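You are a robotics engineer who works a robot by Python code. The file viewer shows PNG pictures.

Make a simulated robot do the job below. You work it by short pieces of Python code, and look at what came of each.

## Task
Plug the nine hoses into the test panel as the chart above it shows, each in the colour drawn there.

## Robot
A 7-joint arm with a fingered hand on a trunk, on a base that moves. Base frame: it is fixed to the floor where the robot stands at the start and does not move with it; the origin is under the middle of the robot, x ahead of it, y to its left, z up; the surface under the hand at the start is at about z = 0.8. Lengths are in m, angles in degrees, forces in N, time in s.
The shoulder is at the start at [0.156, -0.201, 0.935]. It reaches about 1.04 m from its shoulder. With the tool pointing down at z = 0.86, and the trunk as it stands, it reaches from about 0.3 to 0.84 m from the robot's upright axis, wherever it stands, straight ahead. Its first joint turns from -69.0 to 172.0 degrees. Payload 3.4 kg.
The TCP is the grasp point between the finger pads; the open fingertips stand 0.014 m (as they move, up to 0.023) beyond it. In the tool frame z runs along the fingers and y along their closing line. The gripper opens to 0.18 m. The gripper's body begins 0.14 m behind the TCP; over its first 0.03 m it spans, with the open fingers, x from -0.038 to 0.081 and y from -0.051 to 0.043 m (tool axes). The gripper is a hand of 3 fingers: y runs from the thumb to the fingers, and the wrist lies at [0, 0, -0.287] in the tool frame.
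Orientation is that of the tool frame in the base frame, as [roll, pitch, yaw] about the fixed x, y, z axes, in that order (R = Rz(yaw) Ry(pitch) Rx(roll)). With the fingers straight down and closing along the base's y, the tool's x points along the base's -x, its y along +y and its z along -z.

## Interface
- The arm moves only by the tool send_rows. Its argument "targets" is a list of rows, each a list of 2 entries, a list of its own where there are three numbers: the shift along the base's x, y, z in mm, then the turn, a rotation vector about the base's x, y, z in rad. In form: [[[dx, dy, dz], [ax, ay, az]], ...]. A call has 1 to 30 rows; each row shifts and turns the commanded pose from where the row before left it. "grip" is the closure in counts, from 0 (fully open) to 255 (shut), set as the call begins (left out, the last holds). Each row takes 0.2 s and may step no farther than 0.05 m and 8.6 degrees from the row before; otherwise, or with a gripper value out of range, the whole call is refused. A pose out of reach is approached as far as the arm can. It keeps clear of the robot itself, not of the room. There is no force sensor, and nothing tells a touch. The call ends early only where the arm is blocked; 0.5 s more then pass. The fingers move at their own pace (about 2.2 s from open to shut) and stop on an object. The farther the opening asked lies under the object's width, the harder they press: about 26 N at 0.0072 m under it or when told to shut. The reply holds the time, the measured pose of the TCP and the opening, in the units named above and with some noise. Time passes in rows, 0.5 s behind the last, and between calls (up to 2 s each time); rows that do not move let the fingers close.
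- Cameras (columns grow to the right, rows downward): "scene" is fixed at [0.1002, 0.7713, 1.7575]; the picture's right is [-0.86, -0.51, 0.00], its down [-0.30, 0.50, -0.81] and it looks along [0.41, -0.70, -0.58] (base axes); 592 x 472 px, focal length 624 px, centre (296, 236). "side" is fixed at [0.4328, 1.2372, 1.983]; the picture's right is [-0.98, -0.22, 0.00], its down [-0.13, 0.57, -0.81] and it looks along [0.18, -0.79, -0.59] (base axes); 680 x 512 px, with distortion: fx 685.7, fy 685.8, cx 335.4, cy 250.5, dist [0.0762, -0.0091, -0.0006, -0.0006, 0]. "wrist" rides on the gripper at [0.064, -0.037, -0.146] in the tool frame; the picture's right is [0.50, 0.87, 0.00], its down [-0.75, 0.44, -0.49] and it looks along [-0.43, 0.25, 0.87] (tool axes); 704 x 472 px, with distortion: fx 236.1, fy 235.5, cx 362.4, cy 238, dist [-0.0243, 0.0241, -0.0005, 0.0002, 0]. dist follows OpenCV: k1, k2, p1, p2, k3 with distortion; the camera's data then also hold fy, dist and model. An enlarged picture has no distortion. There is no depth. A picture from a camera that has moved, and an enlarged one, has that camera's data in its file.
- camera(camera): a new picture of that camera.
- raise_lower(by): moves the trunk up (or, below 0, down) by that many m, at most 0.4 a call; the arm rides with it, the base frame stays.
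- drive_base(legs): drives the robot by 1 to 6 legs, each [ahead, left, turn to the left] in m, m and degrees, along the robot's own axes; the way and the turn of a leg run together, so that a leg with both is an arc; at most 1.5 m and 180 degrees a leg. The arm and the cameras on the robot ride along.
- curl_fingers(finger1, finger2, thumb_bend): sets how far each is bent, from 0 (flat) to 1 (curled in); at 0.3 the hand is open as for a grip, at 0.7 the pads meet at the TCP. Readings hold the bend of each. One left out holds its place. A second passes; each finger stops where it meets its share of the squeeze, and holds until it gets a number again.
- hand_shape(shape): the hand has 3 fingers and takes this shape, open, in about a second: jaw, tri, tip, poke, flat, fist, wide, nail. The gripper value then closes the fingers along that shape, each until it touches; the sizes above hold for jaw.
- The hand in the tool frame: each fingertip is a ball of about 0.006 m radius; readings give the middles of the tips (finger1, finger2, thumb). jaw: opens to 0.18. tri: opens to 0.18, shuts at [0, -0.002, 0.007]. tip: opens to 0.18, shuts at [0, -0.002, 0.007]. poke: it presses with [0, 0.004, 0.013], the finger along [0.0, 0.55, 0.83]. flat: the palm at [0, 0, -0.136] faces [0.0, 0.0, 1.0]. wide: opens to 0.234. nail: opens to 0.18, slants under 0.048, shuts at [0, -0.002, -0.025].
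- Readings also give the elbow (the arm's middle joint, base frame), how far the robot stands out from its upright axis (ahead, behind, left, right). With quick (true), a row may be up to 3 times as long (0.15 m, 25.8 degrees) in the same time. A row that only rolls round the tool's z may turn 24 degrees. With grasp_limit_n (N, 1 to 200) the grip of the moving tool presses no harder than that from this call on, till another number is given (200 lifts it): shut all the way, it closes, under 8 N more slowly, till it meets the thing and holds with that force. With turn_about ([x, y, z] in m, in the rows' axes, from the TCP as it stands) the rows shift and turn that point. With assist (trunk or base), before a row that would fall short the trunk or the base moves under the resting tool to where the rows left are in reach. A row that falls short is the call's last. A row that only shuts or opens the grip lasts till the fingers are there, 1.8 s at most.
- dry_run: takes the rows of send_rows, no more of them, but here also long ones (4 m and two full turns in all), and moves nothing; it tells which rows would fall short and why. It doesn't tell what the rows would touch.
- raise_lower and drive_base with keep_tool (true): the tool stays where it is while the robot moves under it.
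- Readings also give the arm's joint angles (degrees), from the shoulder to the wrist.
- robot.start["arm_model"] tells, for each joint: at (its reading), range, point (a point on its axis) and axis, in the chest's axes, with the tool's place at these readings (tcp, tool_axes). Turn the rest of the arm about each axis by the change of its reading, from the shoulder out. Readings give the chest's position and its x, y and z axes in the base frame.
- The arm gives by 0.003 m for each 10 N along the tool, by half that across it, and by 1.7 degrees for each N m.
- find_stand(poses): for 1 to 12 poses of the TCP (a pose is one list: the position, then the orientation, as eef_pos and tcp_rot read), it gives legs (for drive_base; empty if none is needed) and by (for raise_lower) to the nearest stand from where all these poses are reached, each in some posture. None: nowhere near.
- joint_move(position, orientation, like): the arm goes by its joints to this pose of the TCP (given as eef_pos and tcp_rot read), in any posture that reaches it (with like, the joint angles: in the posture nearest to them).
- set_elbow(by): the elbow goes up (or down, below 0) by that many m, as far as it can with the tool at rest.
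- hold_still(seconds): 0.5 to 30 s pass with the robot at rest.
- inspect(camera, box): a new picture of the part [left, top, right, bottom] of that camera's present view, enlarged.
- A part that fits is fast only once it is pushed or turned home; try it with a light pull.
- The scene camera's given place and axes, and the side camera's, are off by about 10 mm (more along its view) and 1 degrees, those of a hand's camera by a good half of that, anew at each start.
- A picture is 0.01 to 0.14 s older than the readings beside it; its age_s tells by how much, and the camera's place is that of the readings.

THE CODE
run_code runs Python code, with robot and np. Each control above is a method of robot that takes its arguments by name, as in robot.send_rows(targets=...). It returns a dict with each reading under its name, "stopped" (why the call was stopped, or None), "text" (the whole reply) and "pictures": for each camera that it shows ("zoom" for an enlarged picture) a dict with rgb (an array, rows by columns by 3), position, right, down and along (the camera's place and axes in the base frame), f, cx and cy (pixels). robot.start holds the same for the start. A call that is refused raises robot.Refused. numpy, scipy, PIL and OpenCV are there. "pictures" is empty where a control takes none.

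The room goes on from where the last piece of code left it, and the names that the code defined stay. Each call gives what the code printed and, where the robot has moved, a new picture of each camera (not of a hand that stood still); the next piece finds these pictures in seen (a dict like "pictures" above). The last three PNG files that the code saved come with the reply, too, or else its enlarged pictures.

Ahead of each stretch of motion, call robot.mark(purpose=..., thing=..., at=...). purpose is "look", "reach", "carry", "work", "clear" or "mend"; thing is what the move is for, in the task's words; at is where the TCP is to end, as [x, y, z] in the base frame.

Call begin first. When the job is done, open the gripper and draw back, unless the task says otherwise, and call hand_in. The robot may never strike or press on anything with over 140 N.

Request:
begin()

```text
The code runs in /workdir/runs/start0.
time_s: 0.0
eef_pos: [0.4434, 0.1875, 1.1167]
tcp_rot: [180.0, -0.1, 179.9]
gripper_width: 0.18
shape: jaw
bend: [0.3, 0.3, 0.3]
fingertips: [[0.0836, 0.0486, 0.0069], [-0.0829, 0.0474, 0.0075], [-0.0006, -0.0961, 0.0074]]
joint angles: [168.1, -6.1, -67.7, 69.5, 136.7, -115.1, 6.9]
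elbow: [0.3847, -0.128, 1.2367]
trunk travel left (down, up): [-0.05, 0.492]
robot x, y, heading: [0.0022, 0.0031, 0.3]
stands out: [0.536, 0.255, 0.245, 0.267]
chest position: [0.1448, -0.0009, 0.9425]
chest axes: [[0.8852, 0.0005, -0.4653], [0.0, 1.0, 0.001], [0.4653, -0.0009, 0.8852]]
at 0 s; pictures: scene, wrist, side
```

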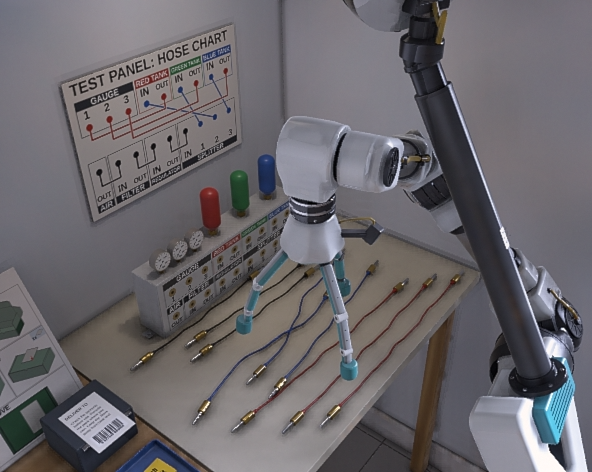

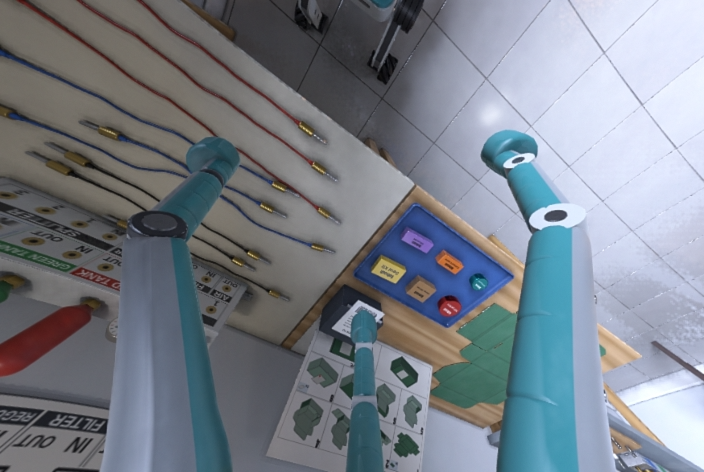

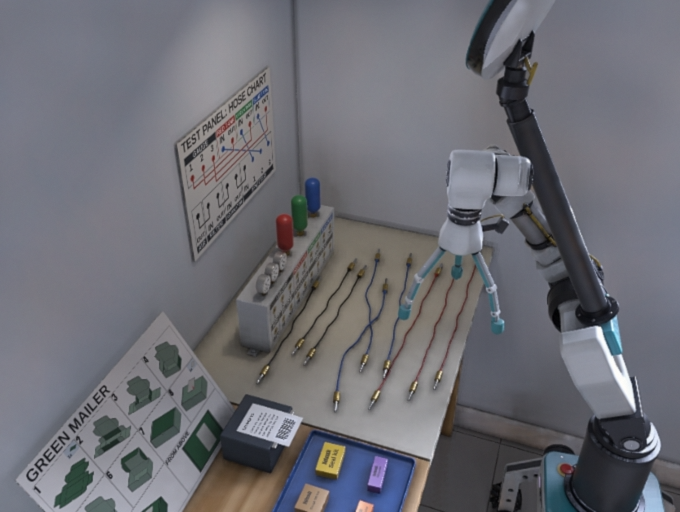

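```python
import json
print({k:v for k,v in robot.start.items() if k not in('pictures','text')})
for k,p in robot.start['pictures'].items():
    print(k,{a:b for a,b in p.items() if a!='rgb'})
r1=robot.inspect(camera='scene',box=[50,15,255,225])
r2=robot.inspect(camera='scene',box=[125,170,305,350])
r3=robot.inspect(camera='side',box=[225,160,495,430])
print({a:b for a,b in r1['pictures']['zoom'].items() if a!='rgb'}, r1['pictures']['zoom']['rgb'].shape)
```

```text
{'stopped': None, 'time_s': 0.0, 'eef_pos': [0.4434, 0.1875, 1.1167], 'tcp_rot': [180.0, -0.1, 179.9], 'gripper_width': 0.18, 'shape': 'jaw', 'bend': [0.3, 0.3, 0.3], 'fingertips': [[0.0836, 0.0486, 0.0069], [-0.0829, 0.0474, 0.0075], [-0.0006, -0.0961, 0.0074]], 'joint angles': [168.1, -6.1, -67.7, 69.5, 136.7, -115.1, 6.9], 'elbow': [0.3847, -0.128, 1.2367], 'trunk travel left (down, up)': [-0.05, 0.492], 'robot x, y, heading': [0.0022, 0.0031, 0.3], 'stands out': [0.536, 0.255, 0.245, 0.267], 'chest position': [0.1448, -0.0009, 0.9425], 'chest axes': [[0.8852, 0.0005, -0.4653], [0.0, 1.0, 0.001], [0.4653, -0.0009, 0.8852]], 'arm_model': {'at': [168.06, -6.09, -67.74, 69.46, 136.69, -115.1, 6.94], 'range': [[-66.0, 170.0], [-23.0, 147.0], [-147.0, 147.0], [2.0, 144.0], [-164.0, 164.0], [-115.0, 115.0], [-172.0, 172.0]], 'point': [[0.0149, -0.1251, -0.001], [0.0149, -0.2, -0.0009], [0.0381, -0.1877, 0.1115], [0.0796, -0.1294, 0.3731], [0.0565, -0.0343, 0.4393], [0.0433, 0.191, 0.5481], [0.0691, 0.1909, 0.4995]], 'axis': [[-0.0005, -1.0, 0.0009], [0.9794, -0.0006, -0.2018], [0.2007, 0.1069, 0.9738], [-0.8985, -0.3761, 0.2264], [-0.2952, 0.8994, 0.3225], [0.8767, 0.1208, 0.4657], [0.4692, -0.0011, -0.8831]], 'slides': [False, False, False, False, False, False, False], 'tcp': [0.1781, 0.1906, 0.2945], 'tool_axes':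 [[-0.8831, 0.0001, -0.4692], [0.0006, 1.0, -0.0009], [0.4692, -0.0011, -0.8831]]}}
scene {'position': array([0.1002, 0.7713, 1.7575]), 'right': array([-0.8601, -0.5101,  0.    ]), 'down': array([-0.297 ,  0.5009, -0.813 ]), 'along': array([ 0.4147, -0.6993, -0.5823]), 'f': 624.4, 'cx': 296.0, 'cy': 236.0, 'age_s': 0.086}
wrist {'position': array([0.3798, 0.1507, 1.2628]), 'right': array([-0.5005,  0.8657,  0.0017]), 'down': array([0.7543, 0.4351, 0.4916]), 'along': array([ 0.4249,  0.2474, -0.8708]), 'f': 236.1, 'cx': 362.4, 'cy': 238.0, 'fy': 235.5, 'dist': array([-0.0243,  0.0241, -0.0005,  0.0002,  0.    ]), 'model': 'radial', 'age_s': 0.03}
side {'position': array([0.4328, 1.2372, 1.983 ]), 'right': array([-0.9759, -0.2182,  0.    ]), 'down': array([-0.1281,  0.5729, -0.8095]), 'along': array([ 0.1766, -0.79  , -0.5871]), 'f': 685.7, 'cx': 335.4, 'cy': 250.5, 'fy': 685.8, 'dist': array([ 0.0762, -0.0091, -0.0006, -0.0006,  0.    ]), 'model': 'radial', 'age_s': 0.115}
{'position': array([0.1002, 0.7713, 1.7575]), 'right': array([-0.8601, -0.5101,  0.    ]), 'down': array([-0.297 ,  0.5009, -0.813 ]), 'along': array([ 0.4147, -0.6993, -0.5823]), 'f': 1403.5, 'cx': 618.5, 'cy': 496.7, 'age_s': 0.086} (472, 592, 3)
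at 0 s; pictures: 002_zoom.png, 003_zoom.png, 004_zoom.png
```

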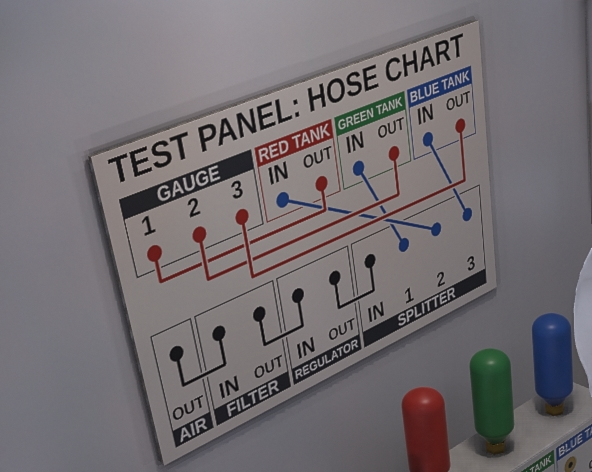

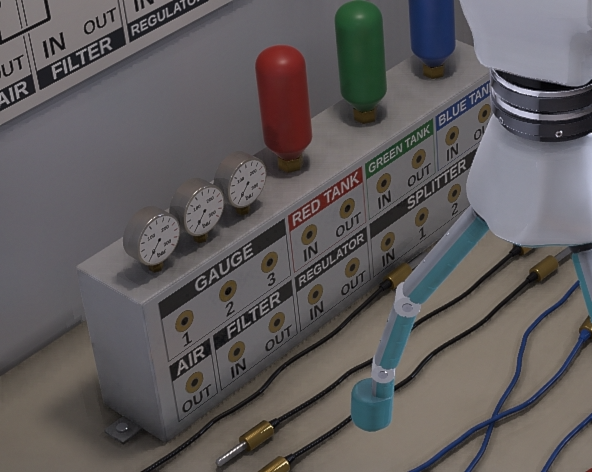

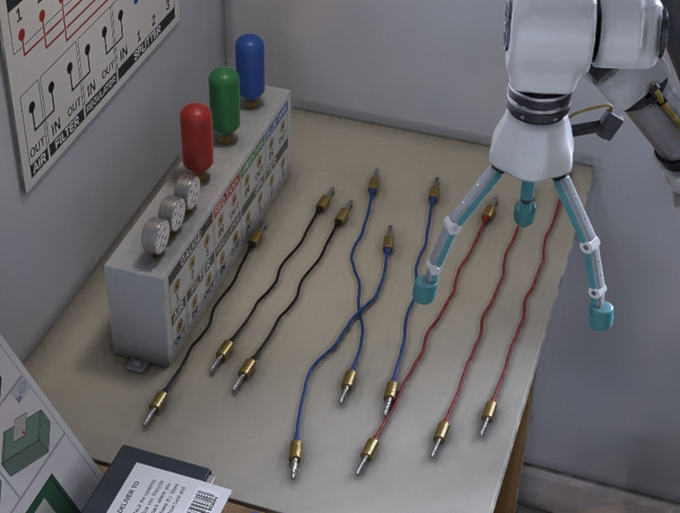

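```python
from PIL import Image
import cv2
def zoom(cam,box,name=None):
    r=robot.inspect(camera=cam,box=box)
    p=r['pictures']['zoom']
    if name: Image.fromarray(p['rgb']).save(name)
    return p
z_chart=zoom('scene',[85,50,235,170],'a.png')
z2=zoom('scene',[150,245,250,340],'b.png')
z3=zoom('scene',[220,185,320,285],'c.png')
```

```text
at 0 s; pictures: a.png, b.png, c.png
```

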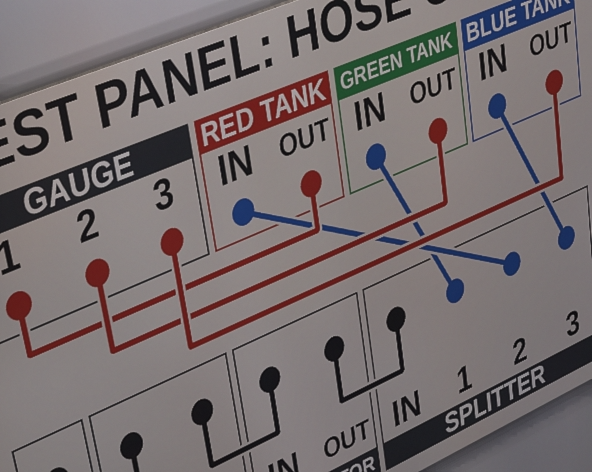

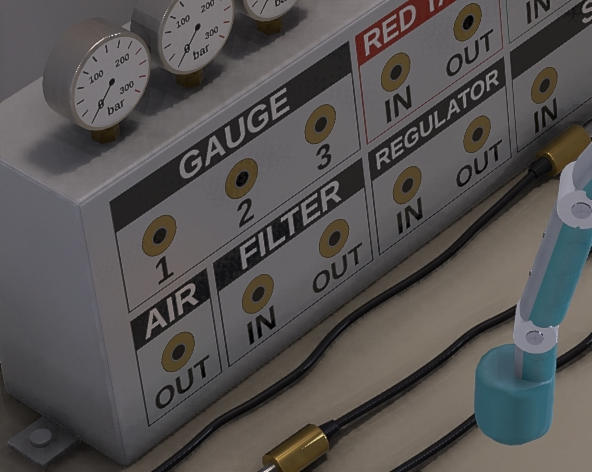

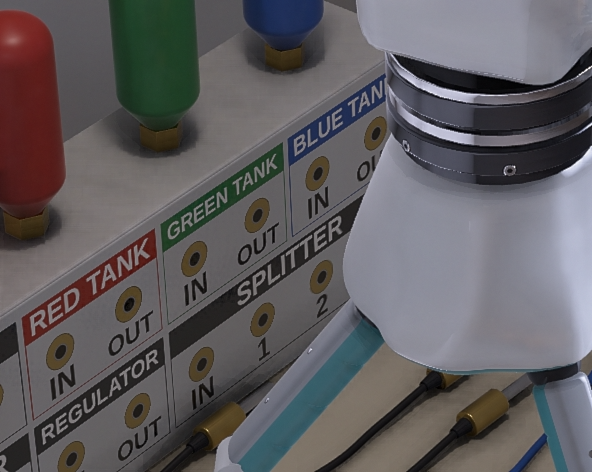

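```python
z4=zoom('scene',[120,320,240,410],'a.png')
z5=zoom('scene',[180,350,350,450],'b.png')
z6=zoom('scene',[345,230,475,320],'c.png')
```

```text
at 0 s; pictures: a.png, b.png, c.png
```

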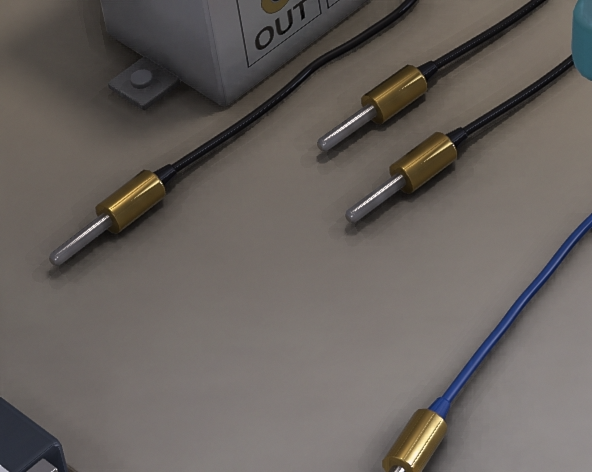

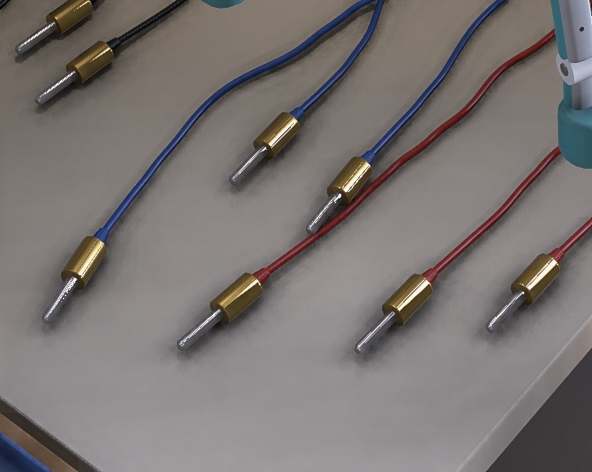

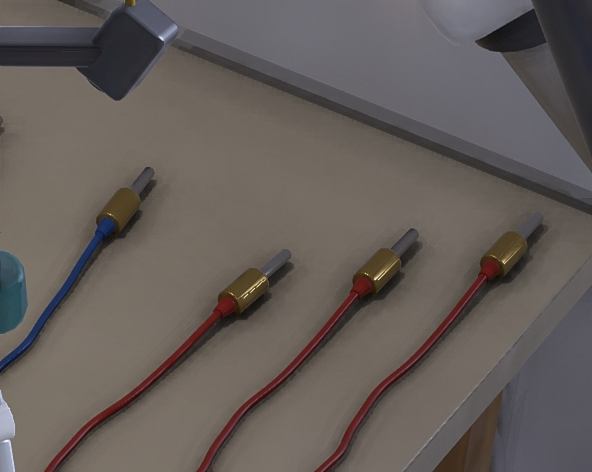

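```python
from scipy.spatial.transform import Rotation as Rot
from scipy.optimize import least_squares
import pickle,os
def camR(p): return np.array([p['right'],p['down'],p['along']])
def proj(p,X):
    X=np.atleast_2d(X); c=(X-p['position'])@camR(p).T
    x=c[:,0]/c[:,2]; y=c[:,1]/c[:,2]
    if 'dist' in p and p['dist'] is not None:
        k1,k2,p1,p2,k3=p['dist']; r2=x*x+y*y; s=1+k1*r2+k2*r2*r2+k3*r2**3
        x,y=x*s+2*p1*x*y+p2*(r2+2*x*x), y*s+p1*(r2+2*y*y)+2*p2*x*y
    return np.stack([p['f']*x+p['cx'],p.get('fy',p['f'])*y+p['cy']],1)
def norm_xy(p,uv):
    uv=np.array(uv,float).reshape(-1,1,2)
    K=np.array([[p['f'],0,p['cx']],[0,p.get('fy',p['f']),p['cy']],[0,0,1]])
    d=np.array(p['dist']) if 'dist' in p else np.zeros(5)
    return cv2.undistortPointsIter(uv,K,d,None,None,(3,50,1e-9)).reshape(-1,2)
def ray(p,uv):
    n=norm_xy(p,uv)[0]; d=np.array([n[0],n[1],1])@camR(p); return np.array(p['position']),d/np.linalg.norm(d)
def tri(rays):
    A=np.zeros((3,3));b=np.zeros(3)
    for o,d in rays:
        M=np.eye(3)-np.outer(d,d);A+=M;b+=M@o
    X=np.linalg.solve(A,b)
    return X,[np.linalg.norm(np.cross(X-o,d)) for o,d in rays]
def onz(p,uv,z):
    o,d=ray(p,uv); return o+d*(z-o[2])/d[2]
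s1=zoom('side',[235,320,375,425],'a.png')
s2=zoom('side',[325,330,465,435],'b.png')
s3=zoom('side',[235,200,375,360],'c.png')
```

```text
at 0 s; pictures: a.png, b.png, c.png
```

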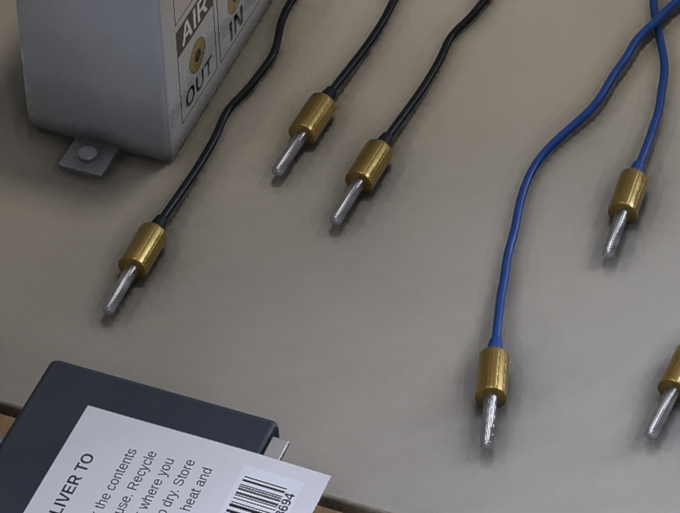

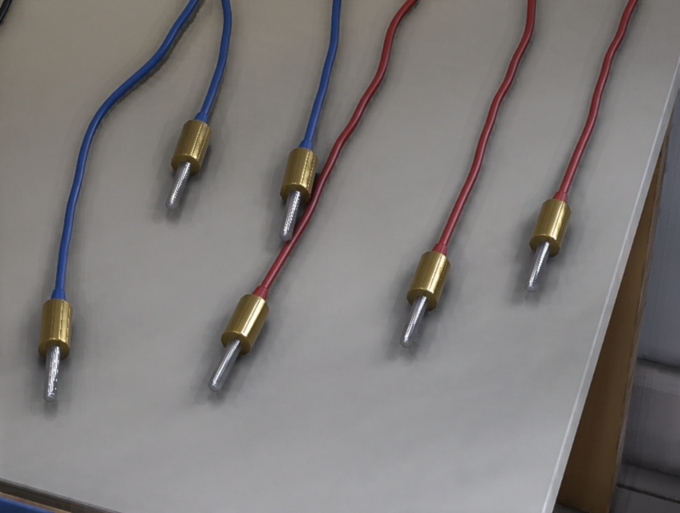

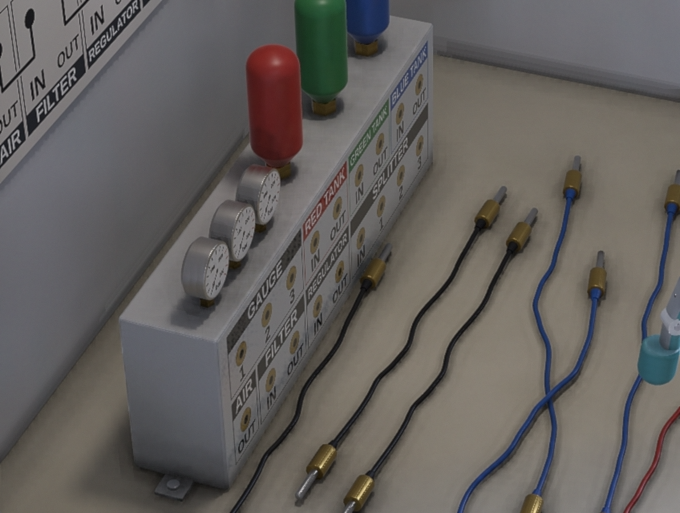

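```python
w1=zoom('wrist',[200,100,380,310],'a.png')
w2=zoom('wrist',[0,170,260,345],'b.png')
w3=zoom('wrist',[0,30,200,200],'c.png')
print({a:b for a,b in w1.items() if a!='rgb'})
```

```text
{'position': array([0.3798, 0.1507, 1.2628]), 'right': array([-0.5005,  0.8657,  0.0017]), 'down': array([0.7543, 0.4351, 0.4916]), 'along': array([ 0.4249,  0.2474, -0.8708]), 'f': 527.8, 'cx': 514.9, 'cy': 310.8, 'age_s': 0.03}
at 0 s; pictures: a.png, b.png, c.png
```

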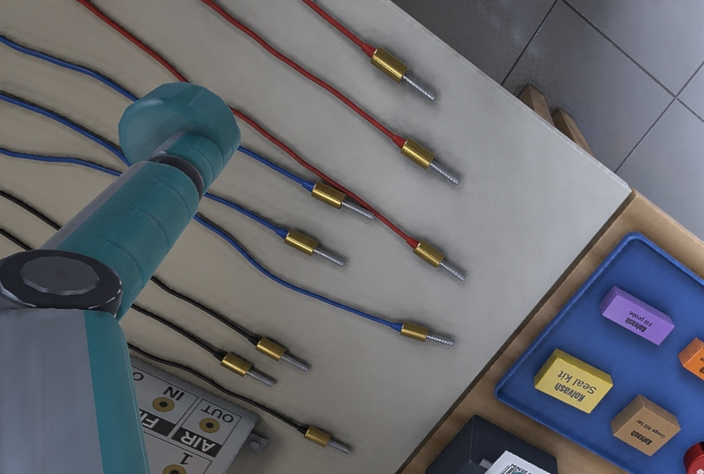

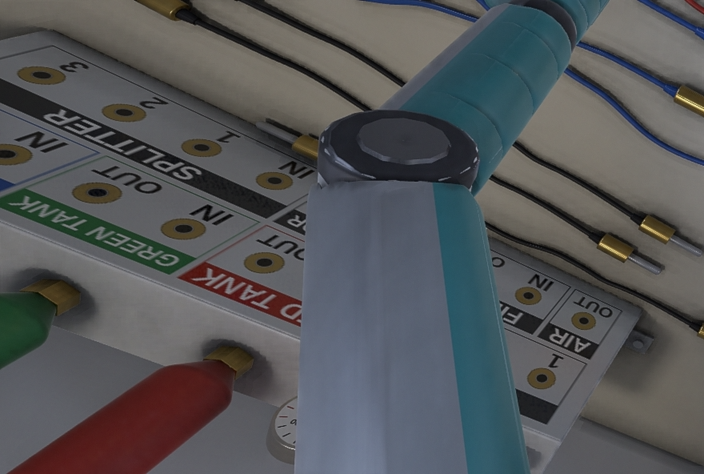

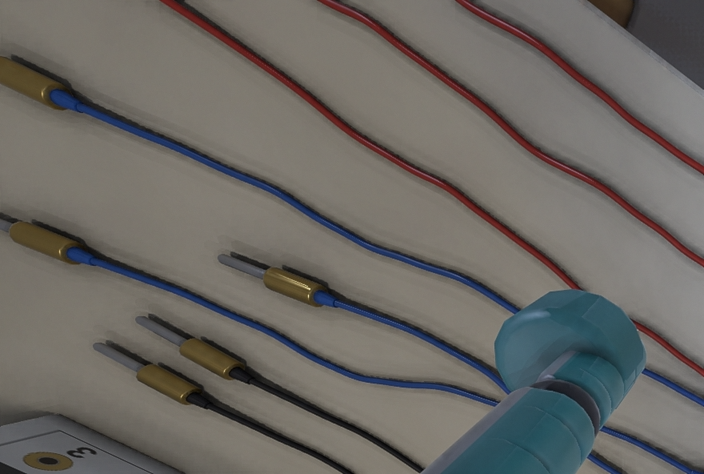

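```python
obs={
'b0':[(z2,(178,352)),(s3,(246,418)),(w2,(583,320))],
't0':[(z2,(159,236)),(s3,(241,354)),(w2,(541,378))],
't4':[(z2,(467,22)),(s3,(338,208)),(w2,(264,262))],
't6':[(z3,(257,216)),(s3,(381,144)),(w2,(97,193))],
'b7':[(z3,(321,277)),(s3,(401,176)),(w2,(124,112))],
'K1L':[(z4,(131,201)),(s1,(142,250)),(w1,(319,435))],
'K2L':[(z4,(394,94)),(s1,(312,118)),(w1,(236,364))],
'K3L':[(z4,(423,162)),(s1,(369,165)),(w1,(270,348))],
'B1L':[(z5,(84,260)),(s2,(56,328)),(w1,(414,331))],
'B2L':[(z5,(277,134)),(s2,(190,147)),(w1,(302,241))],
'B3L':[(z5,(350,179)),(s2,(299,175)),(w1,(328,195))],
'R1L':[(z5,(237,297)),(s2,(245,323)),(w1,(429,253))],
'R2L':[(z5,(408,298)),(s2,(429,279)),(w1,(418,153))],
'R3L':[(z5,(536,278)),(s2,(551,226)),(w1,(389,64))],
}
for k,o in obs.items():
    X,e=tri([ray(p,uv) for p,uv in o]); print(k,X.round(4),np.round(e,4))
```

```text
b0 [0.8346 0.0633 0.8522] [0.0172 0.0083 0.0107]
t0 [0.8343 0.064  0.9169] [0.0164 0.0088 0.0097]
t4 [ 0.8062 -0.1139  0.9242] [0.0187 0.0095 0.0107]
t6 [ 0.7916 -0.2     0.9287] [0.0206 0.0098 0.0119]
b7 [ 0.7867 -0.2462  0.8647] [0.0221 0.0095 0.014 ]
K1L [0.8344 0.164  0.8144] [0.0164 0.0083 0.0096]
K2L [0.779  0.0596 0.8169] [0.0176 0.0075 0.012 ]
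K3L [0.7444 0.0834 0.8146] [0.0169 0.0067 0.0122]
B1L [0.6577 0.2002 0.81  ] [0.015  0.0052 0.0119]
B2L [0.6189 0.072  0.8104] [0.0169 0.005  0.0138]
B3L [0.5659 0.0772 0.8081] [0.0167 0.0036 0.0155]
R1L [0.5741 0.1767 0.8073] [0.0156 0.0039 0.0133]
R2L [0.4962 0.1287 0.8036] [0.0155 0.002  0.0148]
R3L [0.4449 0.0782 0.7979] [0.0153 0.001  0.0161]
at 0 s; pictures: none, as the robot has not moved
```

```python
f1=zoom('scene',[225,240,375,390],'a.png')
f2=zoom('side',[385,225,520,345],'b.png')
f3=zoom('wrist',[440,100,620,260],'c.png')
def poseR(r): return Rot.from_euler('xyz',r['tcp_rot'],degrees=True).as_matrix()
R0=poseR(robot.start); P0=np.array(robot.start['eef_pos'])
tips=np.array(robot.start['fingertips'])@R0.T+P0
print(tips); print(proj(f1,tips),proj(f2,tips),proj(f3,tips))
```

```text
[[0.35987303 0.23624586 1.10994592]
 [0.52636939 0.23475526 1.10905532]
 [0.44381936 0.09139912 1.10929896]]
[[396.83564515 402.21746467]
 [ 87.11278917 266.13053012]
 [384.60670662 153.9448185 ]] [[499.55660939 433.67017517]
 [123.61379518 378.32708276]
 [335.30374367 211.22431425]] [[ 259.86251804  156.41410143]
 [-141.02373036  636.64372167]
 [-534.75905351  157.00218332]]
at 0 s; pictures: a.png, b.png, c.png
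```

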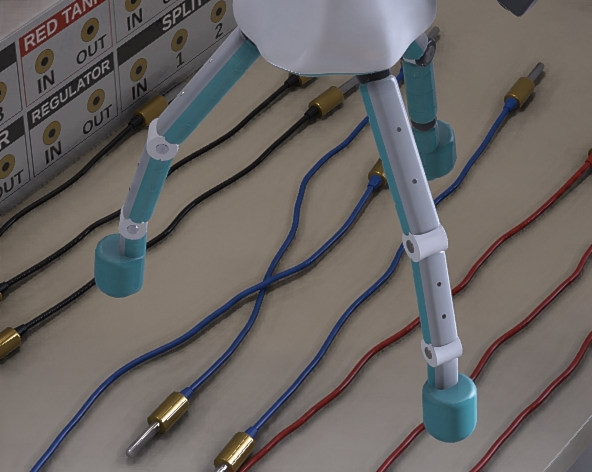

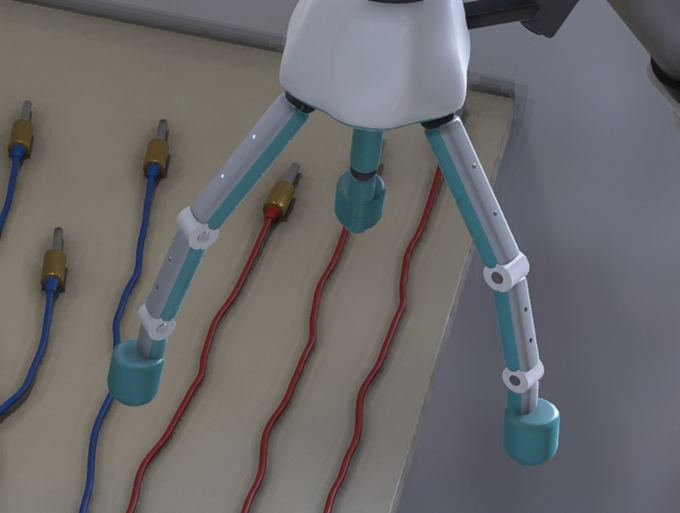

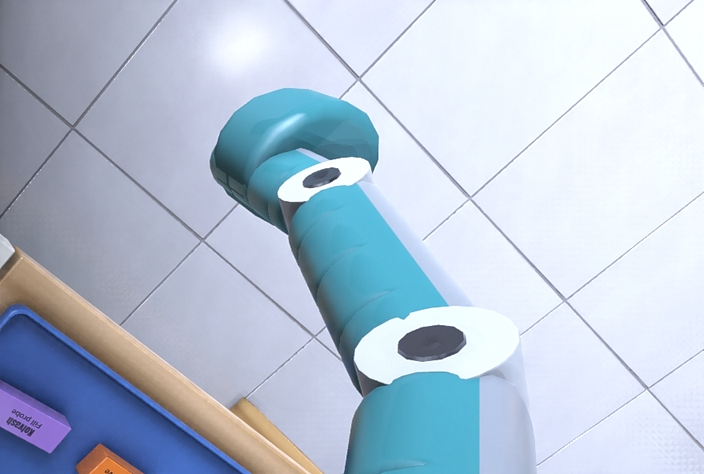

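```python
def up(p,box,s,name):
    im=Image.fromarray(p['rgb']).crop(box); im=im.resize((im.width*s,im.height*s),Image.BICUBIC); im.save(name)
f4=zoom('side',[420,240,500,300]); print(f4['f'])
Image.fromarray(f4['rgb']).save('a.png')
f5=zoom('wrist',[150,120,270,200],'b.png')
f6=zoom('wrist',[310,285,430,365],'c.png')
```

```text
5871.9
at 0 s; pictures: a.png, b.png, c.png
```

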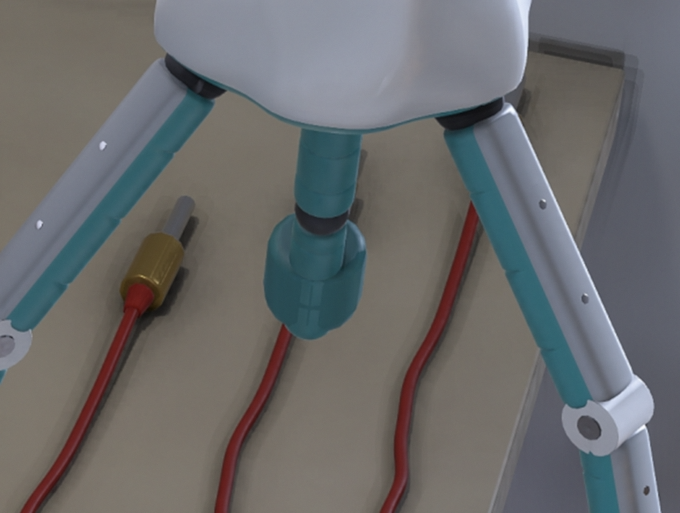

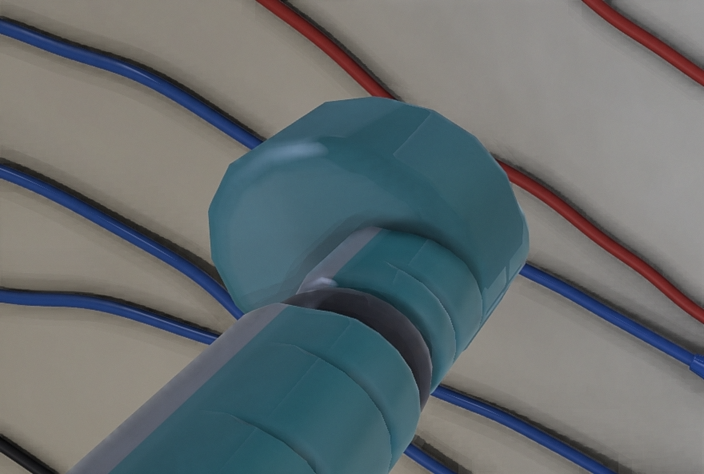

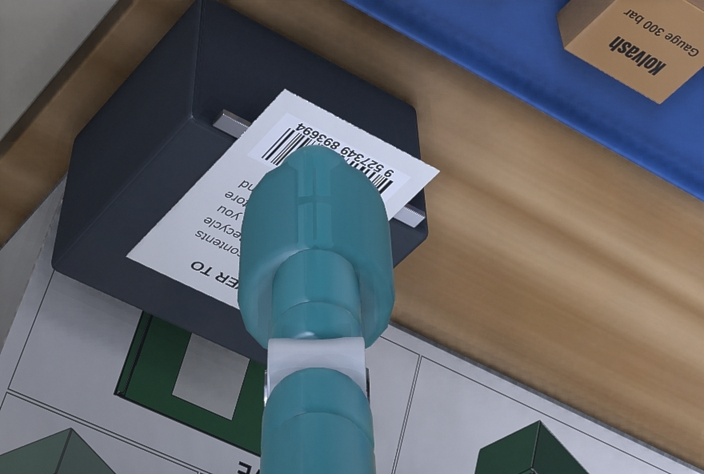

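```python
SZ={'scene':(592,472),'side':(680,512),'wrist':(704,472)}
def zoom_at(cam,uv,k=6):
    W,H=SZ[cam]; w=W/k; h=H/k
    l=int(round(np.clip(uv[0]-w/2,0,W-w))); t=int(round(np.clip(uv[1]-h/2,0,H-h)))
    return zoom(cam,[l,t,min(W,l+int(np.ceil(w))),min(H,t+int(np.ceil(h)))])
def brassmask(rgb):
    a=cv2.GaussianBlur(rgb,(0,0),0.8).astype(float); R,G,B=a[...,0],a[...,1],a[...,2]
    s=(R-B)/(R+B+20)
    return ((s>0.22)&(G>0.55*R)&(G<1.02*R)&(G-B>8)).astype(np.uint8)
def blobs(p,amin=60):
    m=brassmask(p['rgb']); m=cv2.morphologyEx(m,cv2.MORPH_OPEN,np.ones((2,2),np.uint8)); m=cv2.morphologyEx(m,cv2.MORPH_CLOSE,np.ones((5,5),np.uint8))
    cs,_=cv2.findContours(m,cv2.RETR_EXTERNAL,cv2.CHAIN_APPROX_NONE); out=[]
    for c in cs:
        h=cv2.convexHull(c); M=cv2.moments(h)
        if M['m00']<amin: continue
        out.append(dict(c=np.array([M['m10'],M['m01']])/M['m00'],a=M['m00'],h=h))
    return out
def show(p,bl,name):
    im=p['rgb'].copy()
    for i,b in enumerate(bl):
        cv2.polylines(im,[b['h']],True,(0,255,0),1); cv2.putText(im,str(i),tuple(int(v) for v in b['c']+8),0,0.5,(255,255,0),1)
    Image.fromarray(im).save(name)
show(z2,blobs(z2),'a.png'); show(s2,blobs(s2),'b.png'); show(w2,blobs(w2),'c.png')
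```

```text
at 0 s; pictures: a.png, b.png, c.png
```

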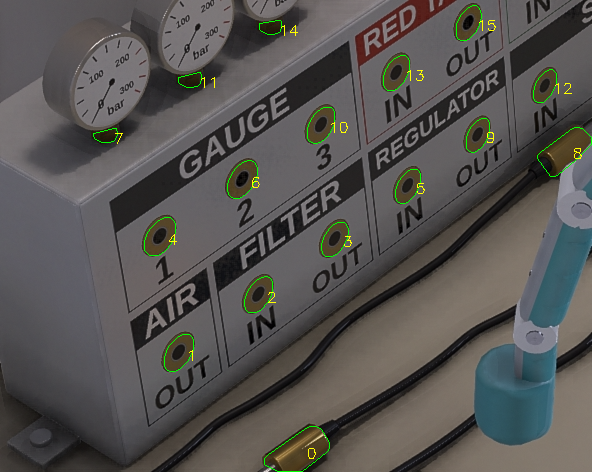

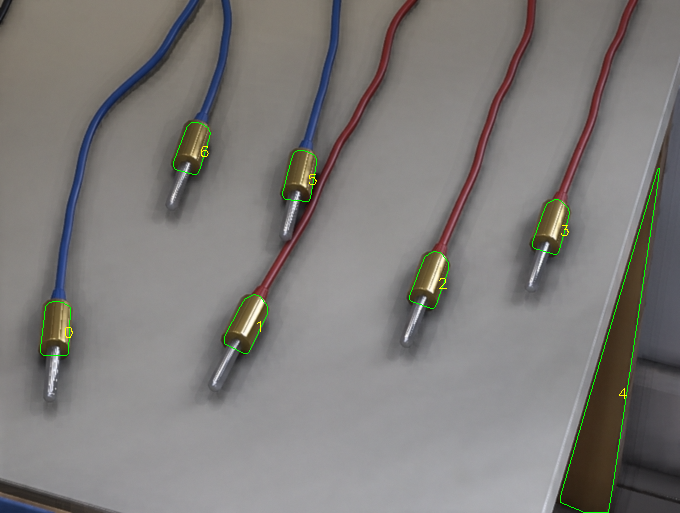

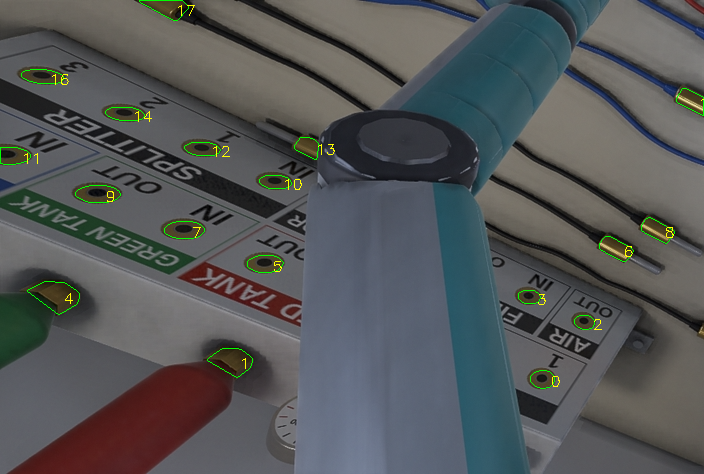

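```python
CAM0={k:{a:b for a,b in p.items() if a!='rgb'} for k,p in robot.start['pictures'].items()}
def orth(M):
    U,_,V=np.linalg.svd(M); return U@V
def meta(p): return {a:b for a,b in p.items() if a!='rgb'}
def which(p):
    for k in('scene','side'):
        if np.linalg.norm(np.array(p['position'])-CAM0[k]['position'])<1e-3: return k
    return 'wrist'
CAL={'scene':np.zeros(6),'side':np.zeros(6),'wrist':np.zeros(6)}
def corr(p,cal=None):
    "picture data with calibrated pose; corrections are in the camera's own axes"
    c=(cal or CAL)[which(p)]; R=orth(camR(p)); q=dict(p)
    q['position']=np.array(p['position'])+c[:3]@R
    R2=Rot.from_rotvec(c[3:]).as_matrix().T@R
    q['right'],q['down'],q['along']=R2; return q
def sockpos(pan,name):
    x,y,z,yaw,dx,dz=pan; i=int(name[1]); 
    return np.array([x+np.sin(yaw)*dx*i,y-np.cos(yaw)*dx*i,z+(dz if name[0]=='t' else 0)])
SOCKS=[r+str(i) for r in 'bt' for i in range(9)]
OBS=[]  # (name, picture meta, uv, sigma in rad)
for k,o in obs.items():
    for p,uv in o: OBS.append((k,meta(p),np.array(uv,float),2.0/p['f']))
caps={'cap0':[(f1,(450,407)),(f2,(531,432))],'cap1':[(f1,(120,265)),(f2,(135,373))],'cap2':[(f2,(360,200)),(f5,(368,215))]}
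caps['cap0'].append((f3,(294,163))); caps['cap1'].append((f6,(316,255)))
CAPOBS=[(k,meta(p),np.array(uv,float),(0.006 if which(p)=='wrist' else 0.001)) for k,o in caps.items() for p,uv in o]
ang=np.radians([30,150,270])
def capcentre(i,dr,dz): 
    return P0+R0@np.array([np.cos(ang[i])*(0.096+dr),np.sin(ang[i])*(0.096+dr),0.007+dz])
def BA(OBS,verbose=True):
    names=sorted({o[0] for o in OBS if o[0] not in SOCKS and not o[0].startswith('cap')})
    x0=np.r_[CAL['scene'],CAL['side'],CAL['wrist'],PAN,ZP,CAPO]
    for n in names:
        x0=np.r_[x0,np.mean([onz(corr(o[1]),o[2],ZP)[:2] for o in OBS if o[0]==n],0)]
    def unpack(x):
        cal={'scene':x[:6],'side':x[6:12],'wrist':x[12:18]}
        pts={n:np.r_[x[27+2*i:29+2*i],x[24]] for i,n in enumerate(names)}
        for s in SOCKS: pts[s]=sockpos(x[18:24],s)
        for i in range(3): pts['cap%d'%i]=capcentre(i,*x[25:27])
        return cal,pts
    def res(x):
        cal,pts=unpack(x); r=[]
        for n,p,uv,s in OBS: r.append((proj(corr(p,cal),pts[n])[0]-uv)/p['f']/s)
        for k,sp,sa in(('scene',.007,.012),('side',.007,.012),('wrist',.004,.007)):
            r.append(cal[k]/np.array([sp,sp,sp*1.6,sa,sa,sa]))
        r.append((x[25:27]-[0.005,-0.004])/0.004)
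        return np.concatenate(r)
    s=least_squares(res,x0,loss='soft_l1',x_scale=0.01)
    cal,pts=unpack(s.x); r=res(s.x)
    cov=np.linalg.inv(s.jac.T@s.jac); sd=np.sqrt(np.diag(cov))
    if verbose:
        for k in cal: print(k,(cal[k][:3]*1000).round(1),np.degrees(cal[k][3:]).round(2))
        print('panel',s.x[18:24].round(4),np.degrees(s.x[21]).round(2),'sd',sd[18:24].round(4),'zplug',s.x[24].round(4),sd[24].round(4),'cap',s.x[25:27].round(4))
        print('rms',np.sqrt(np.mean(r[:2*len(OBS)]**2)))
    return cal,pts,s.x,r[:2*len(OBS)].reshape(-1,2)
PAN=np.array([0.83,0.063,0.85,-0.15,0.045,0.065]); ZP=0.808; CAPO=np.array([0.005,-0.004])
cal,pts,x,r=BA(OBS+CAPOBS)
CAL=cal; PAN=x[18:24]; ZP=x[24]; CAPO=x[25:27]
for k,v in pts.items(): print(k,v.round(4))
print(r[-9:].round(1))
```

```text
scene [-3.1  3.2  1.3] [ 0.44 -1.12  0.08]
side [ 0.5 -0.3 -2.1] [ 0.01 -0.48 -0.4 ]
wrist [-0.1 -3.5  0.3] [-0.16  0.01  0.76]
panel [ 0.8581  0.0588  0.8389 -0.1182  0.0477  0.066 ] -6.77 sd [0.0036 0.0026 0.0058 0.0055 0.0004 0.001 ] zplug 0.804 0.0055 cap [ 0.0047 -0.0064]
rms 0.2713685312426551
B1L [0.6722 0.2018 0.804 ]
B2L [0.6339 0.0718 0.804 ]
B3L [0.5789 0.0783 0.804 ]
K1L [0.8556 0.1628 0.804 ]
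K2L [0.8004 0.0554 0.804 ]
K3L [0.7637 0.0812 0.804 ]
R1L [0.5867 0.1788 0.804 ]
R2L [0.5073 0.132  0.804 ]
R3L [0.455  0.0846 0.804 ]
b0 [0.8581 0.0588 0.8389]
b1 [0.8525 0.0114 0.8389]
b2 [ 0.8469 -0.0359  0.8389]
b3 [ 0.8412 -0.0833  0.8389]
b4 [ 0.8356 -0.1306  0.8389]
b5 [ 0.83   -0.178   0.8389]
b6 [ 0.8244 -0.2253  0.8389]
b7 [ 0.8187 -0.2727  0.8389]
b8 [ 0.8131 -0.32    0.8389]
t0 [0.8581 0.0588 0.9049]
t1 [0.8525 0.0114 0.9049]
t2 [ 0.8469 -0.0359  0.9049]
t3 [ 0.8412 -0.0833  0.9049]
t4 [ 0.8356 -0.1306  0.9049]
t5 [ 0.83   -0.178   0.9049]
t6 [ 0.8244 -0.2253  0.9049]
t7 [ 0.8187 -0.2727  0.9049]
t8 [ 0.8131 -0.32    0.9049]
cap0 [0.3563 0.238  1.1162]
cap1 [0.5307 0.2377 1.1159]
cap2 [0.4432 0.0868 1.1161]
[[ 0.4 -0.2]
 [-0.3  0.3]
 [-0.1  0.2]
 [-0.1 -0.9]
 [ 0.1 -0.1]
 [ 0.  -0.2]
 [-0.5  0.2]
 [ 0.5 -0.3]
 [ 0.3  0.5]]
at 0 s; pictures: none, as the robot has not moved
```

```python
r3p=r3['pictures']['zoom']
rough={'K1R':(s3,(375,272)),'K2R':(s3,(488,213)),'K3R':(s3,(520,236)),'B2R':(s3,(573,184)),'B1R':(s3,(598,283)),'B3R':(f2,(156,157)),'R1R':(f2,(280,198)),'R2R':(z6,(378,271)),'R3R':(z6,(504,254))}
for k,(p,uv) in rough.items(): pts[k]=onz(corr(p),uv,ZP); print(k,pts[k].round(4))
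PLUGS=[c+str(i)+e for c in 'KBR' for i in(1,2,3) for e in 'LR']
def camnow(cam):
    return robot.camera(camera=cam)['pictures'][cam]
full={c:camnow(c) for c in SZ}
def look(cam,name,X,k=6,tol=0.006):
    p=corr(full[cam]); 
    if (X-p['position'])@p['along']<0.05: return None
    uv=proj(p,X)[0]; W,H=SZ[cam]
    if not(4<uv[0]<W-4 and 4<uv[1]<H-4): return None
    z=zoom_at(cam,uv,k); q=corr(z); u=proj(q,X)[0]; d=np.linalg.norm(X-q['position'])
    bl=blobs(z)
    if not bl: return None
    b=min(bl,key=lambda b:np.linalg.norm(b['c']-u))
    if np.linalg.norm(b['c']-u)/z['f']*d>tol: return None
    return z,b
def tile(z,b,label,S=110):
    im=z['rgb'].copy(); cv2.polylines(im,[b['h']],True,(0,255,0),1)
    r=max(55,int(np.sqrt(b['a'])*1.2)); t=cv2.getRectSubPix(im,(2*r,2*r),tuple(map(float,b['c']))); t=cv2.resize(t,(S,S),interpolation=cv2.INTER_AREA)
    cv2.putText(t,label,(2,12),0,0.45,(255,255,0),1); return t
def mosaic(ts,n,name):
    ts=list(ts)
    while len(ts)%n: ts.append(np.zeros_like(ts[0]))
    Image.fromarray(np.vstack([np.hstack(ts[i:i+n]) for i in range(0,len(ts),n)])).save(name)
DET={}
for cam,fn in zip(SZ,'abc'):
    ts=[]
    for n in SOCKS+PLUGS:
        o=look(cam,n,pts[n])
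        if o: DET[cam,n]=o; ts.append(tile(*o,n))
    mosaic(ts,9,fn+'.png')
for i in range(3): Image.open('abc'[i]+'.png').save('m%d.png'%i)
```

```text
K1R [ 0.8185 -0.1786  0.804 ]
K2R [ 0.7421 -0.2821  0.804 ]
K3R [ 0.708  -0.2561  0.804 ]
B2R [ 0.6767 -0.3419  0.804 ]
B1R [ 0.6307 -0.2077  0.804 ]
B3R [ 0.5853 -0.3419  0.804 ]
R1R [ 0.4994 -0.316   0.804 ]
R2R [ 0.4466 -0.365   0.804 ]
R3R [ 0.395  -0.4119  0.804 ]
at 0 s; pictures: m0.png, m1.png, m2.png
```

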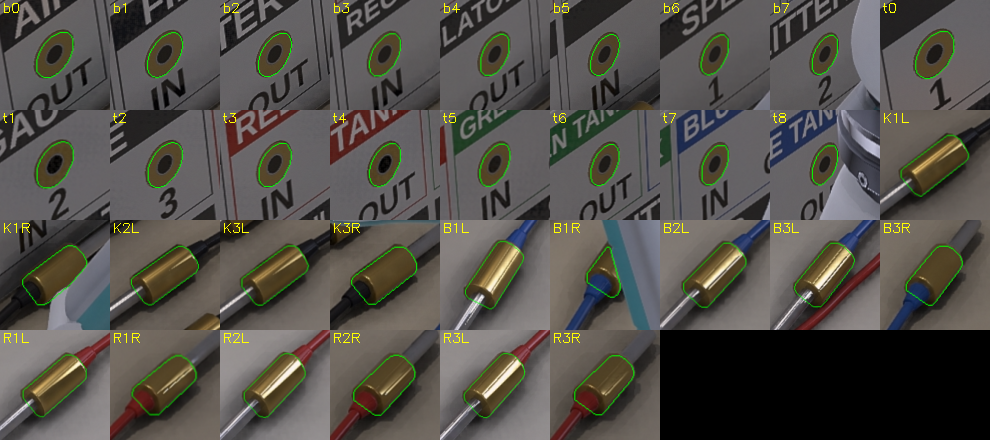

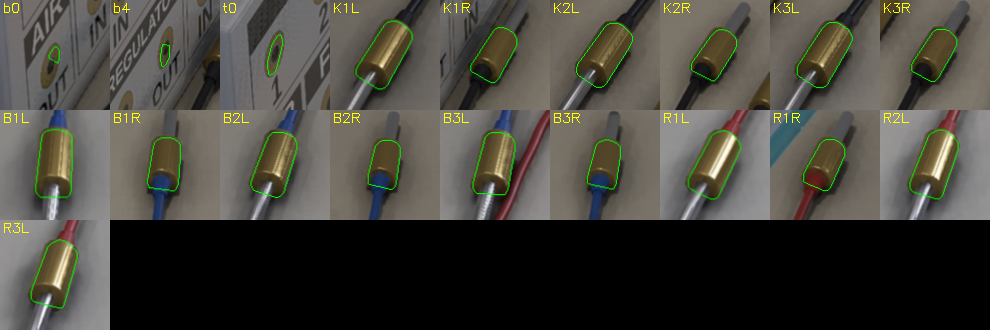

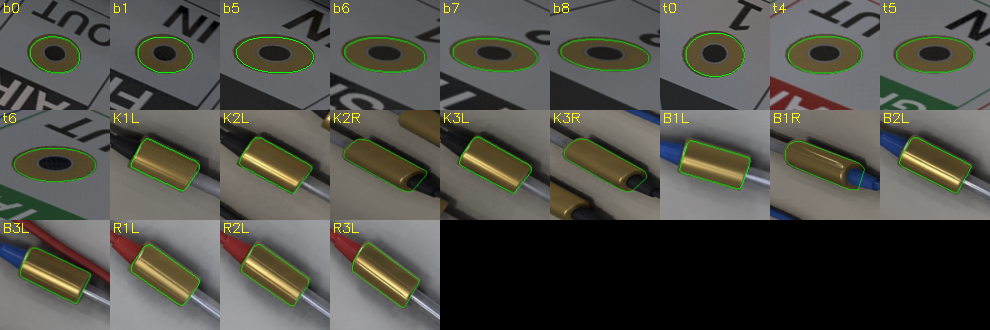

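```python
bad={('scene','b7'),('scene','t8'),('scene','K1R'),('scene','B1R'),('side','b0'),('side','b4'),('side','t0')}
OBS=[]
for (cam,n),(z,b) in DET.items():
    if (cam,n) in bad: continue
    s=(0.6 if n in SOCKS else (1.0 if n[-1]=='L' else 2.0))/z['f']
    OBS.append((n,meta(z),b['c'],s))
cal,pts2,x,r=BA(OBS+CAPOBS)
CAL=cal; PAN=x[18:24]; ZP=x[24]; CAPO=x[25:27]; pts.update(pts2)
for o,e in zip(OBS,r):
    if np.abs(e).max()>1.2: print(o[0],which(o[1]),e.round(1))
# cylinder silhouette fit
TH=np.linspace(0,2*np.pi,48,endpoint=False)
def cyl(c,a,rad,l0,l1):
    a=a/np.linalg.norm(a); u=np.cross(a,[0,0,1.]); u/=np.linalg.norm(u); v=np.cross(a,u)
    ring=rad*(np.outer(np.cos(TH),u)+np.outer(np.sin(TH),v))
    return np.vstack([c+a*l0+ring,c+a*l1+ring])
DIRS=np.stack([np.cos(TH),np.sin(TH)],1)
def support(P): return (P@DIRS.T).max(0)
def axis(yaw,pitch=0): return np.array([np.cos(yaw)*np.cos(pitch),np.sin(yaw)*np.cos(pitch),np.sin(pitch)])
YAW={}
for n in PLUGS:
    os_=[(corr(z),support(b['h'][:,0].astype(float))) for (cam,m),(z,b) in DET.items() if m==n and (cam,m) not in bad]
    def res(v): return np.concatenate([support(proj(q,cyl(np.r_[v[:2],ZP],axis(v[2]),v[3],-v[4]/2,v[4]/2)))-s for q,s in os_])
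    s=least_squares(res,[*pts[n][:2],np.radians(80 if n[-1]=='L' else -100),.008,.025],x_scale=[1e-3,1e-3,.05,1e-3,1e-3],loss='soft_l1')
    YAW[n]=s.x[2]; print(n,len(os_),s.x[:2].round(4),np.degrees(s.x[2]).round(1),(s.x[3:]*1000).round(1),np.sqrt(np.mean(s.fun**2)).round(2))
```

```text
scene [-3.4  4.4  0.6] [ 0.59 -1.13 -0.04]
side [ 4.   3.3 -3.5] [ 0.2  -0.62 -0.35]
wrist [ 0.7 -2.7 -0.3] [-0.01 -0.21  0.81]
panel [ 0.86    0.0568  0.8382 -0.1136  0.0481  0.066 ] -6.51 sd [0.0033 0.002  0.0052 0.004  0.0004 0.0005] zplug 0.8036 0.0054 cap [ 0.0047 -0.0074]
rms 0.28026775860709613
K1L 3 [0.8567 0.1611] 83.5 [ 6.7 25. ] 0.85
K1R 1 [ 0.8219 -0.1802] -96.2 [ 6.9 23.9] 0.81
K2L 3 [0.8017 0.0533] 79.8 [ 6.7 25.3] 0.68
K2R 2 [ 0.7447 -0.2848] -99.7 [ 6.9 24.3] 1.15
K3L 3 [0.7648 0.0794] 80.6 [ 6.7 25.3] 0.71
K3R 3 [ 0.7111 -0.2588] -99.2 [ 6.8 25.2] 0.9
B1L 3 [0.6729 0.201 ] 99.3 [ 6.7 24.5] 0.92
B1R 2 [ 0.6333 -0.2115] -84.9 [ 6.9 24.8] 1.23
B2L 3 [0.6346 0.0701] 87.4 [ 6.7 24.6] 0.69
B2R 1 [ 0.6793 -0.3465] -86.0 [ 6.8 23.3] 0.91
B3L 3 [0.5793 0.0772] 90.4 [ 6.8 24.5] 0.96
B3R 2 [ 0.5872 -0.346 ] -89.2 [ 6.9 23.3] 1.05
R1L 3 [0.5873 0.1776] 80.2 [ 6.6 25. ] 1.08
R1R 2 [ 0.5019 -0.3181] -99.8 [ 6.8 24.2] 0.92
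R2L 3 [0.5081 0.1308] 83.1 [ 6.6 25.1] 1.01
R2R 1 [ 0.4488 -0.3689] -97.4 [ 6.9 24.1] 0.78
R3L 3 [0.4558 0.0832] 83.5 [ 6.6 24.9] 1.08
R3R 1 [ 0.3969 -0.4166] -97.1 [ 6.8 24.1] 0.85
at 0 s; pictures: none, as the robot has not moved
```

```python
def T2(*o):
    X,e=tri([ray(corr(p),uv) for p,uv in o]); return X,np.round(e,4)
def panel_coords(X):
    yaw=PAN[3]; n=np.array([np.cos(yaw),np.sin(yaw),0]); u=np.array([np.sin(yaw),-np.cos(yaw),0]); d=X-PAN[:3]
    return np.array([d@n,d@u,d[2]])
r2p=r2['pictures']['zoom']
for nm,o in {'top front left':[(z2,(80,207)),(s3,(217,341))],'bottom front left':[(z2,(125,465)),(s1,(171,160))],'top back left':[(r2p,(77,267)),(s3,(120,319))],
  'gauge1 dial':[(z2,(112,82)),(s3,(217,271))],'red tank base':[(z3,(25,225)),(s3,(281,171)),(w2,(230,361))],'red tank top':[(r2p,(280,62)),(s3,(273,63))],
  'K1L tip':[(z4,(52,263)),(s1,(107,314)),(w1,(352,451))],'K3L tip':[(z4,(348,220)),(s1,(335,224)),(w1,(310,369))],'R1L tip':[(z5,(180,348)),(s2,(213,389)),(w1,(466,279))],
  'K1L boot end':[(z4,(176,167)),(s1,(165,213))]}.items():
    X,e=T2(*o); print(nm,X.round(4),e,panel_coords(X).round(4))
    if 'tip' in nm or 'boot' in nm: print('   from centre',np.linalg.norm(X-pts[nm[:3]]).round(4))
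for uv in[(493,513),(593,165),(292,110),(20,370)]: print('table',onz(corr(r3p),uv,ZP-0.007).round(3))
z,b=DET['scene','b0']; Image.fromarray(z['rgb']).resize((1184,944),Image.BICUBIC).save('a.png')
zz=zoom('side',[335,300,415,360],'b.png')
print(robot.find_stand(poses=[[0.83,0.06,0.84,180,0,83],[0.79,-0.32,0.84,180,0,83],[0.857,0.16,0.81,180,0,173],[0.397,-0.41,0.81,180,0,-7]]))
```

```text
top front left [0.8644 0.0932 0.9454] [0.0009 0.0009] [ 0.0002 -0.0366  0.1072]
bottom front left [0.8641 0.0944 0.8002] [0.0002 0.0002] [-0.0002 -0.0378 -0.0381]
top back left [0.9419 0.0844 0.9454] [0. 0.] [ 0.0782 -0.0367  0.1071]
gauge1 dial [0.8746 0.0554 0.98  ] [0.0001 0.0001] [ 0.0146 -0.0003  0.1418]
red tank base [ 0.8782 -0.1125  0.9513] [0.0017 0.0009 0.0015] [0.0372 0.1661 0.1131]
red tank top [ 0.8793 -0.1128  1.053 ] [0.0001 0.0001] [0.0384 0.1664 0.2148]
K1L tip [0.8609 0.2038 0.803 ] [0.0006 0.0004 0.0009] [-0.0158 -0.1461 -0.0353]
   from centre 0.0429
K3L tip [0.7704 0.1228 0.8042] [0.0006 0.0006 0.0013] [-0.0966 -0.0554 -0.0341]
   from centre 0.0439
R1L tip [0.5942 0.2199 0.8042] [0.0002 0.0005 0.0005] [-0.2826 -0.1319 -0.034 ]
   from centre 0.043
K1L boot end [0.8532 0.1368 0.806 ] [0.0008 0.0008] [-0.0158 -0.0787 -0.0322]
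   from centre 0.0246
table [0.434 0.233 0.797]
table [ 0.357 -0.487  0.797]
table [ 0.851 -0.533  0.797]
table [1.05  0.141 0.797]
{'stopped': None, 'text': 'legs: [[0.15, 0.15, 0.0]]\nby: 0.0', 'legs': [[0.15, 0.15, 0.0]], 'by': 0.0, 'pictures': {}}
at 0 s; pictures: scene, wrist, side, a.png, b.png
```

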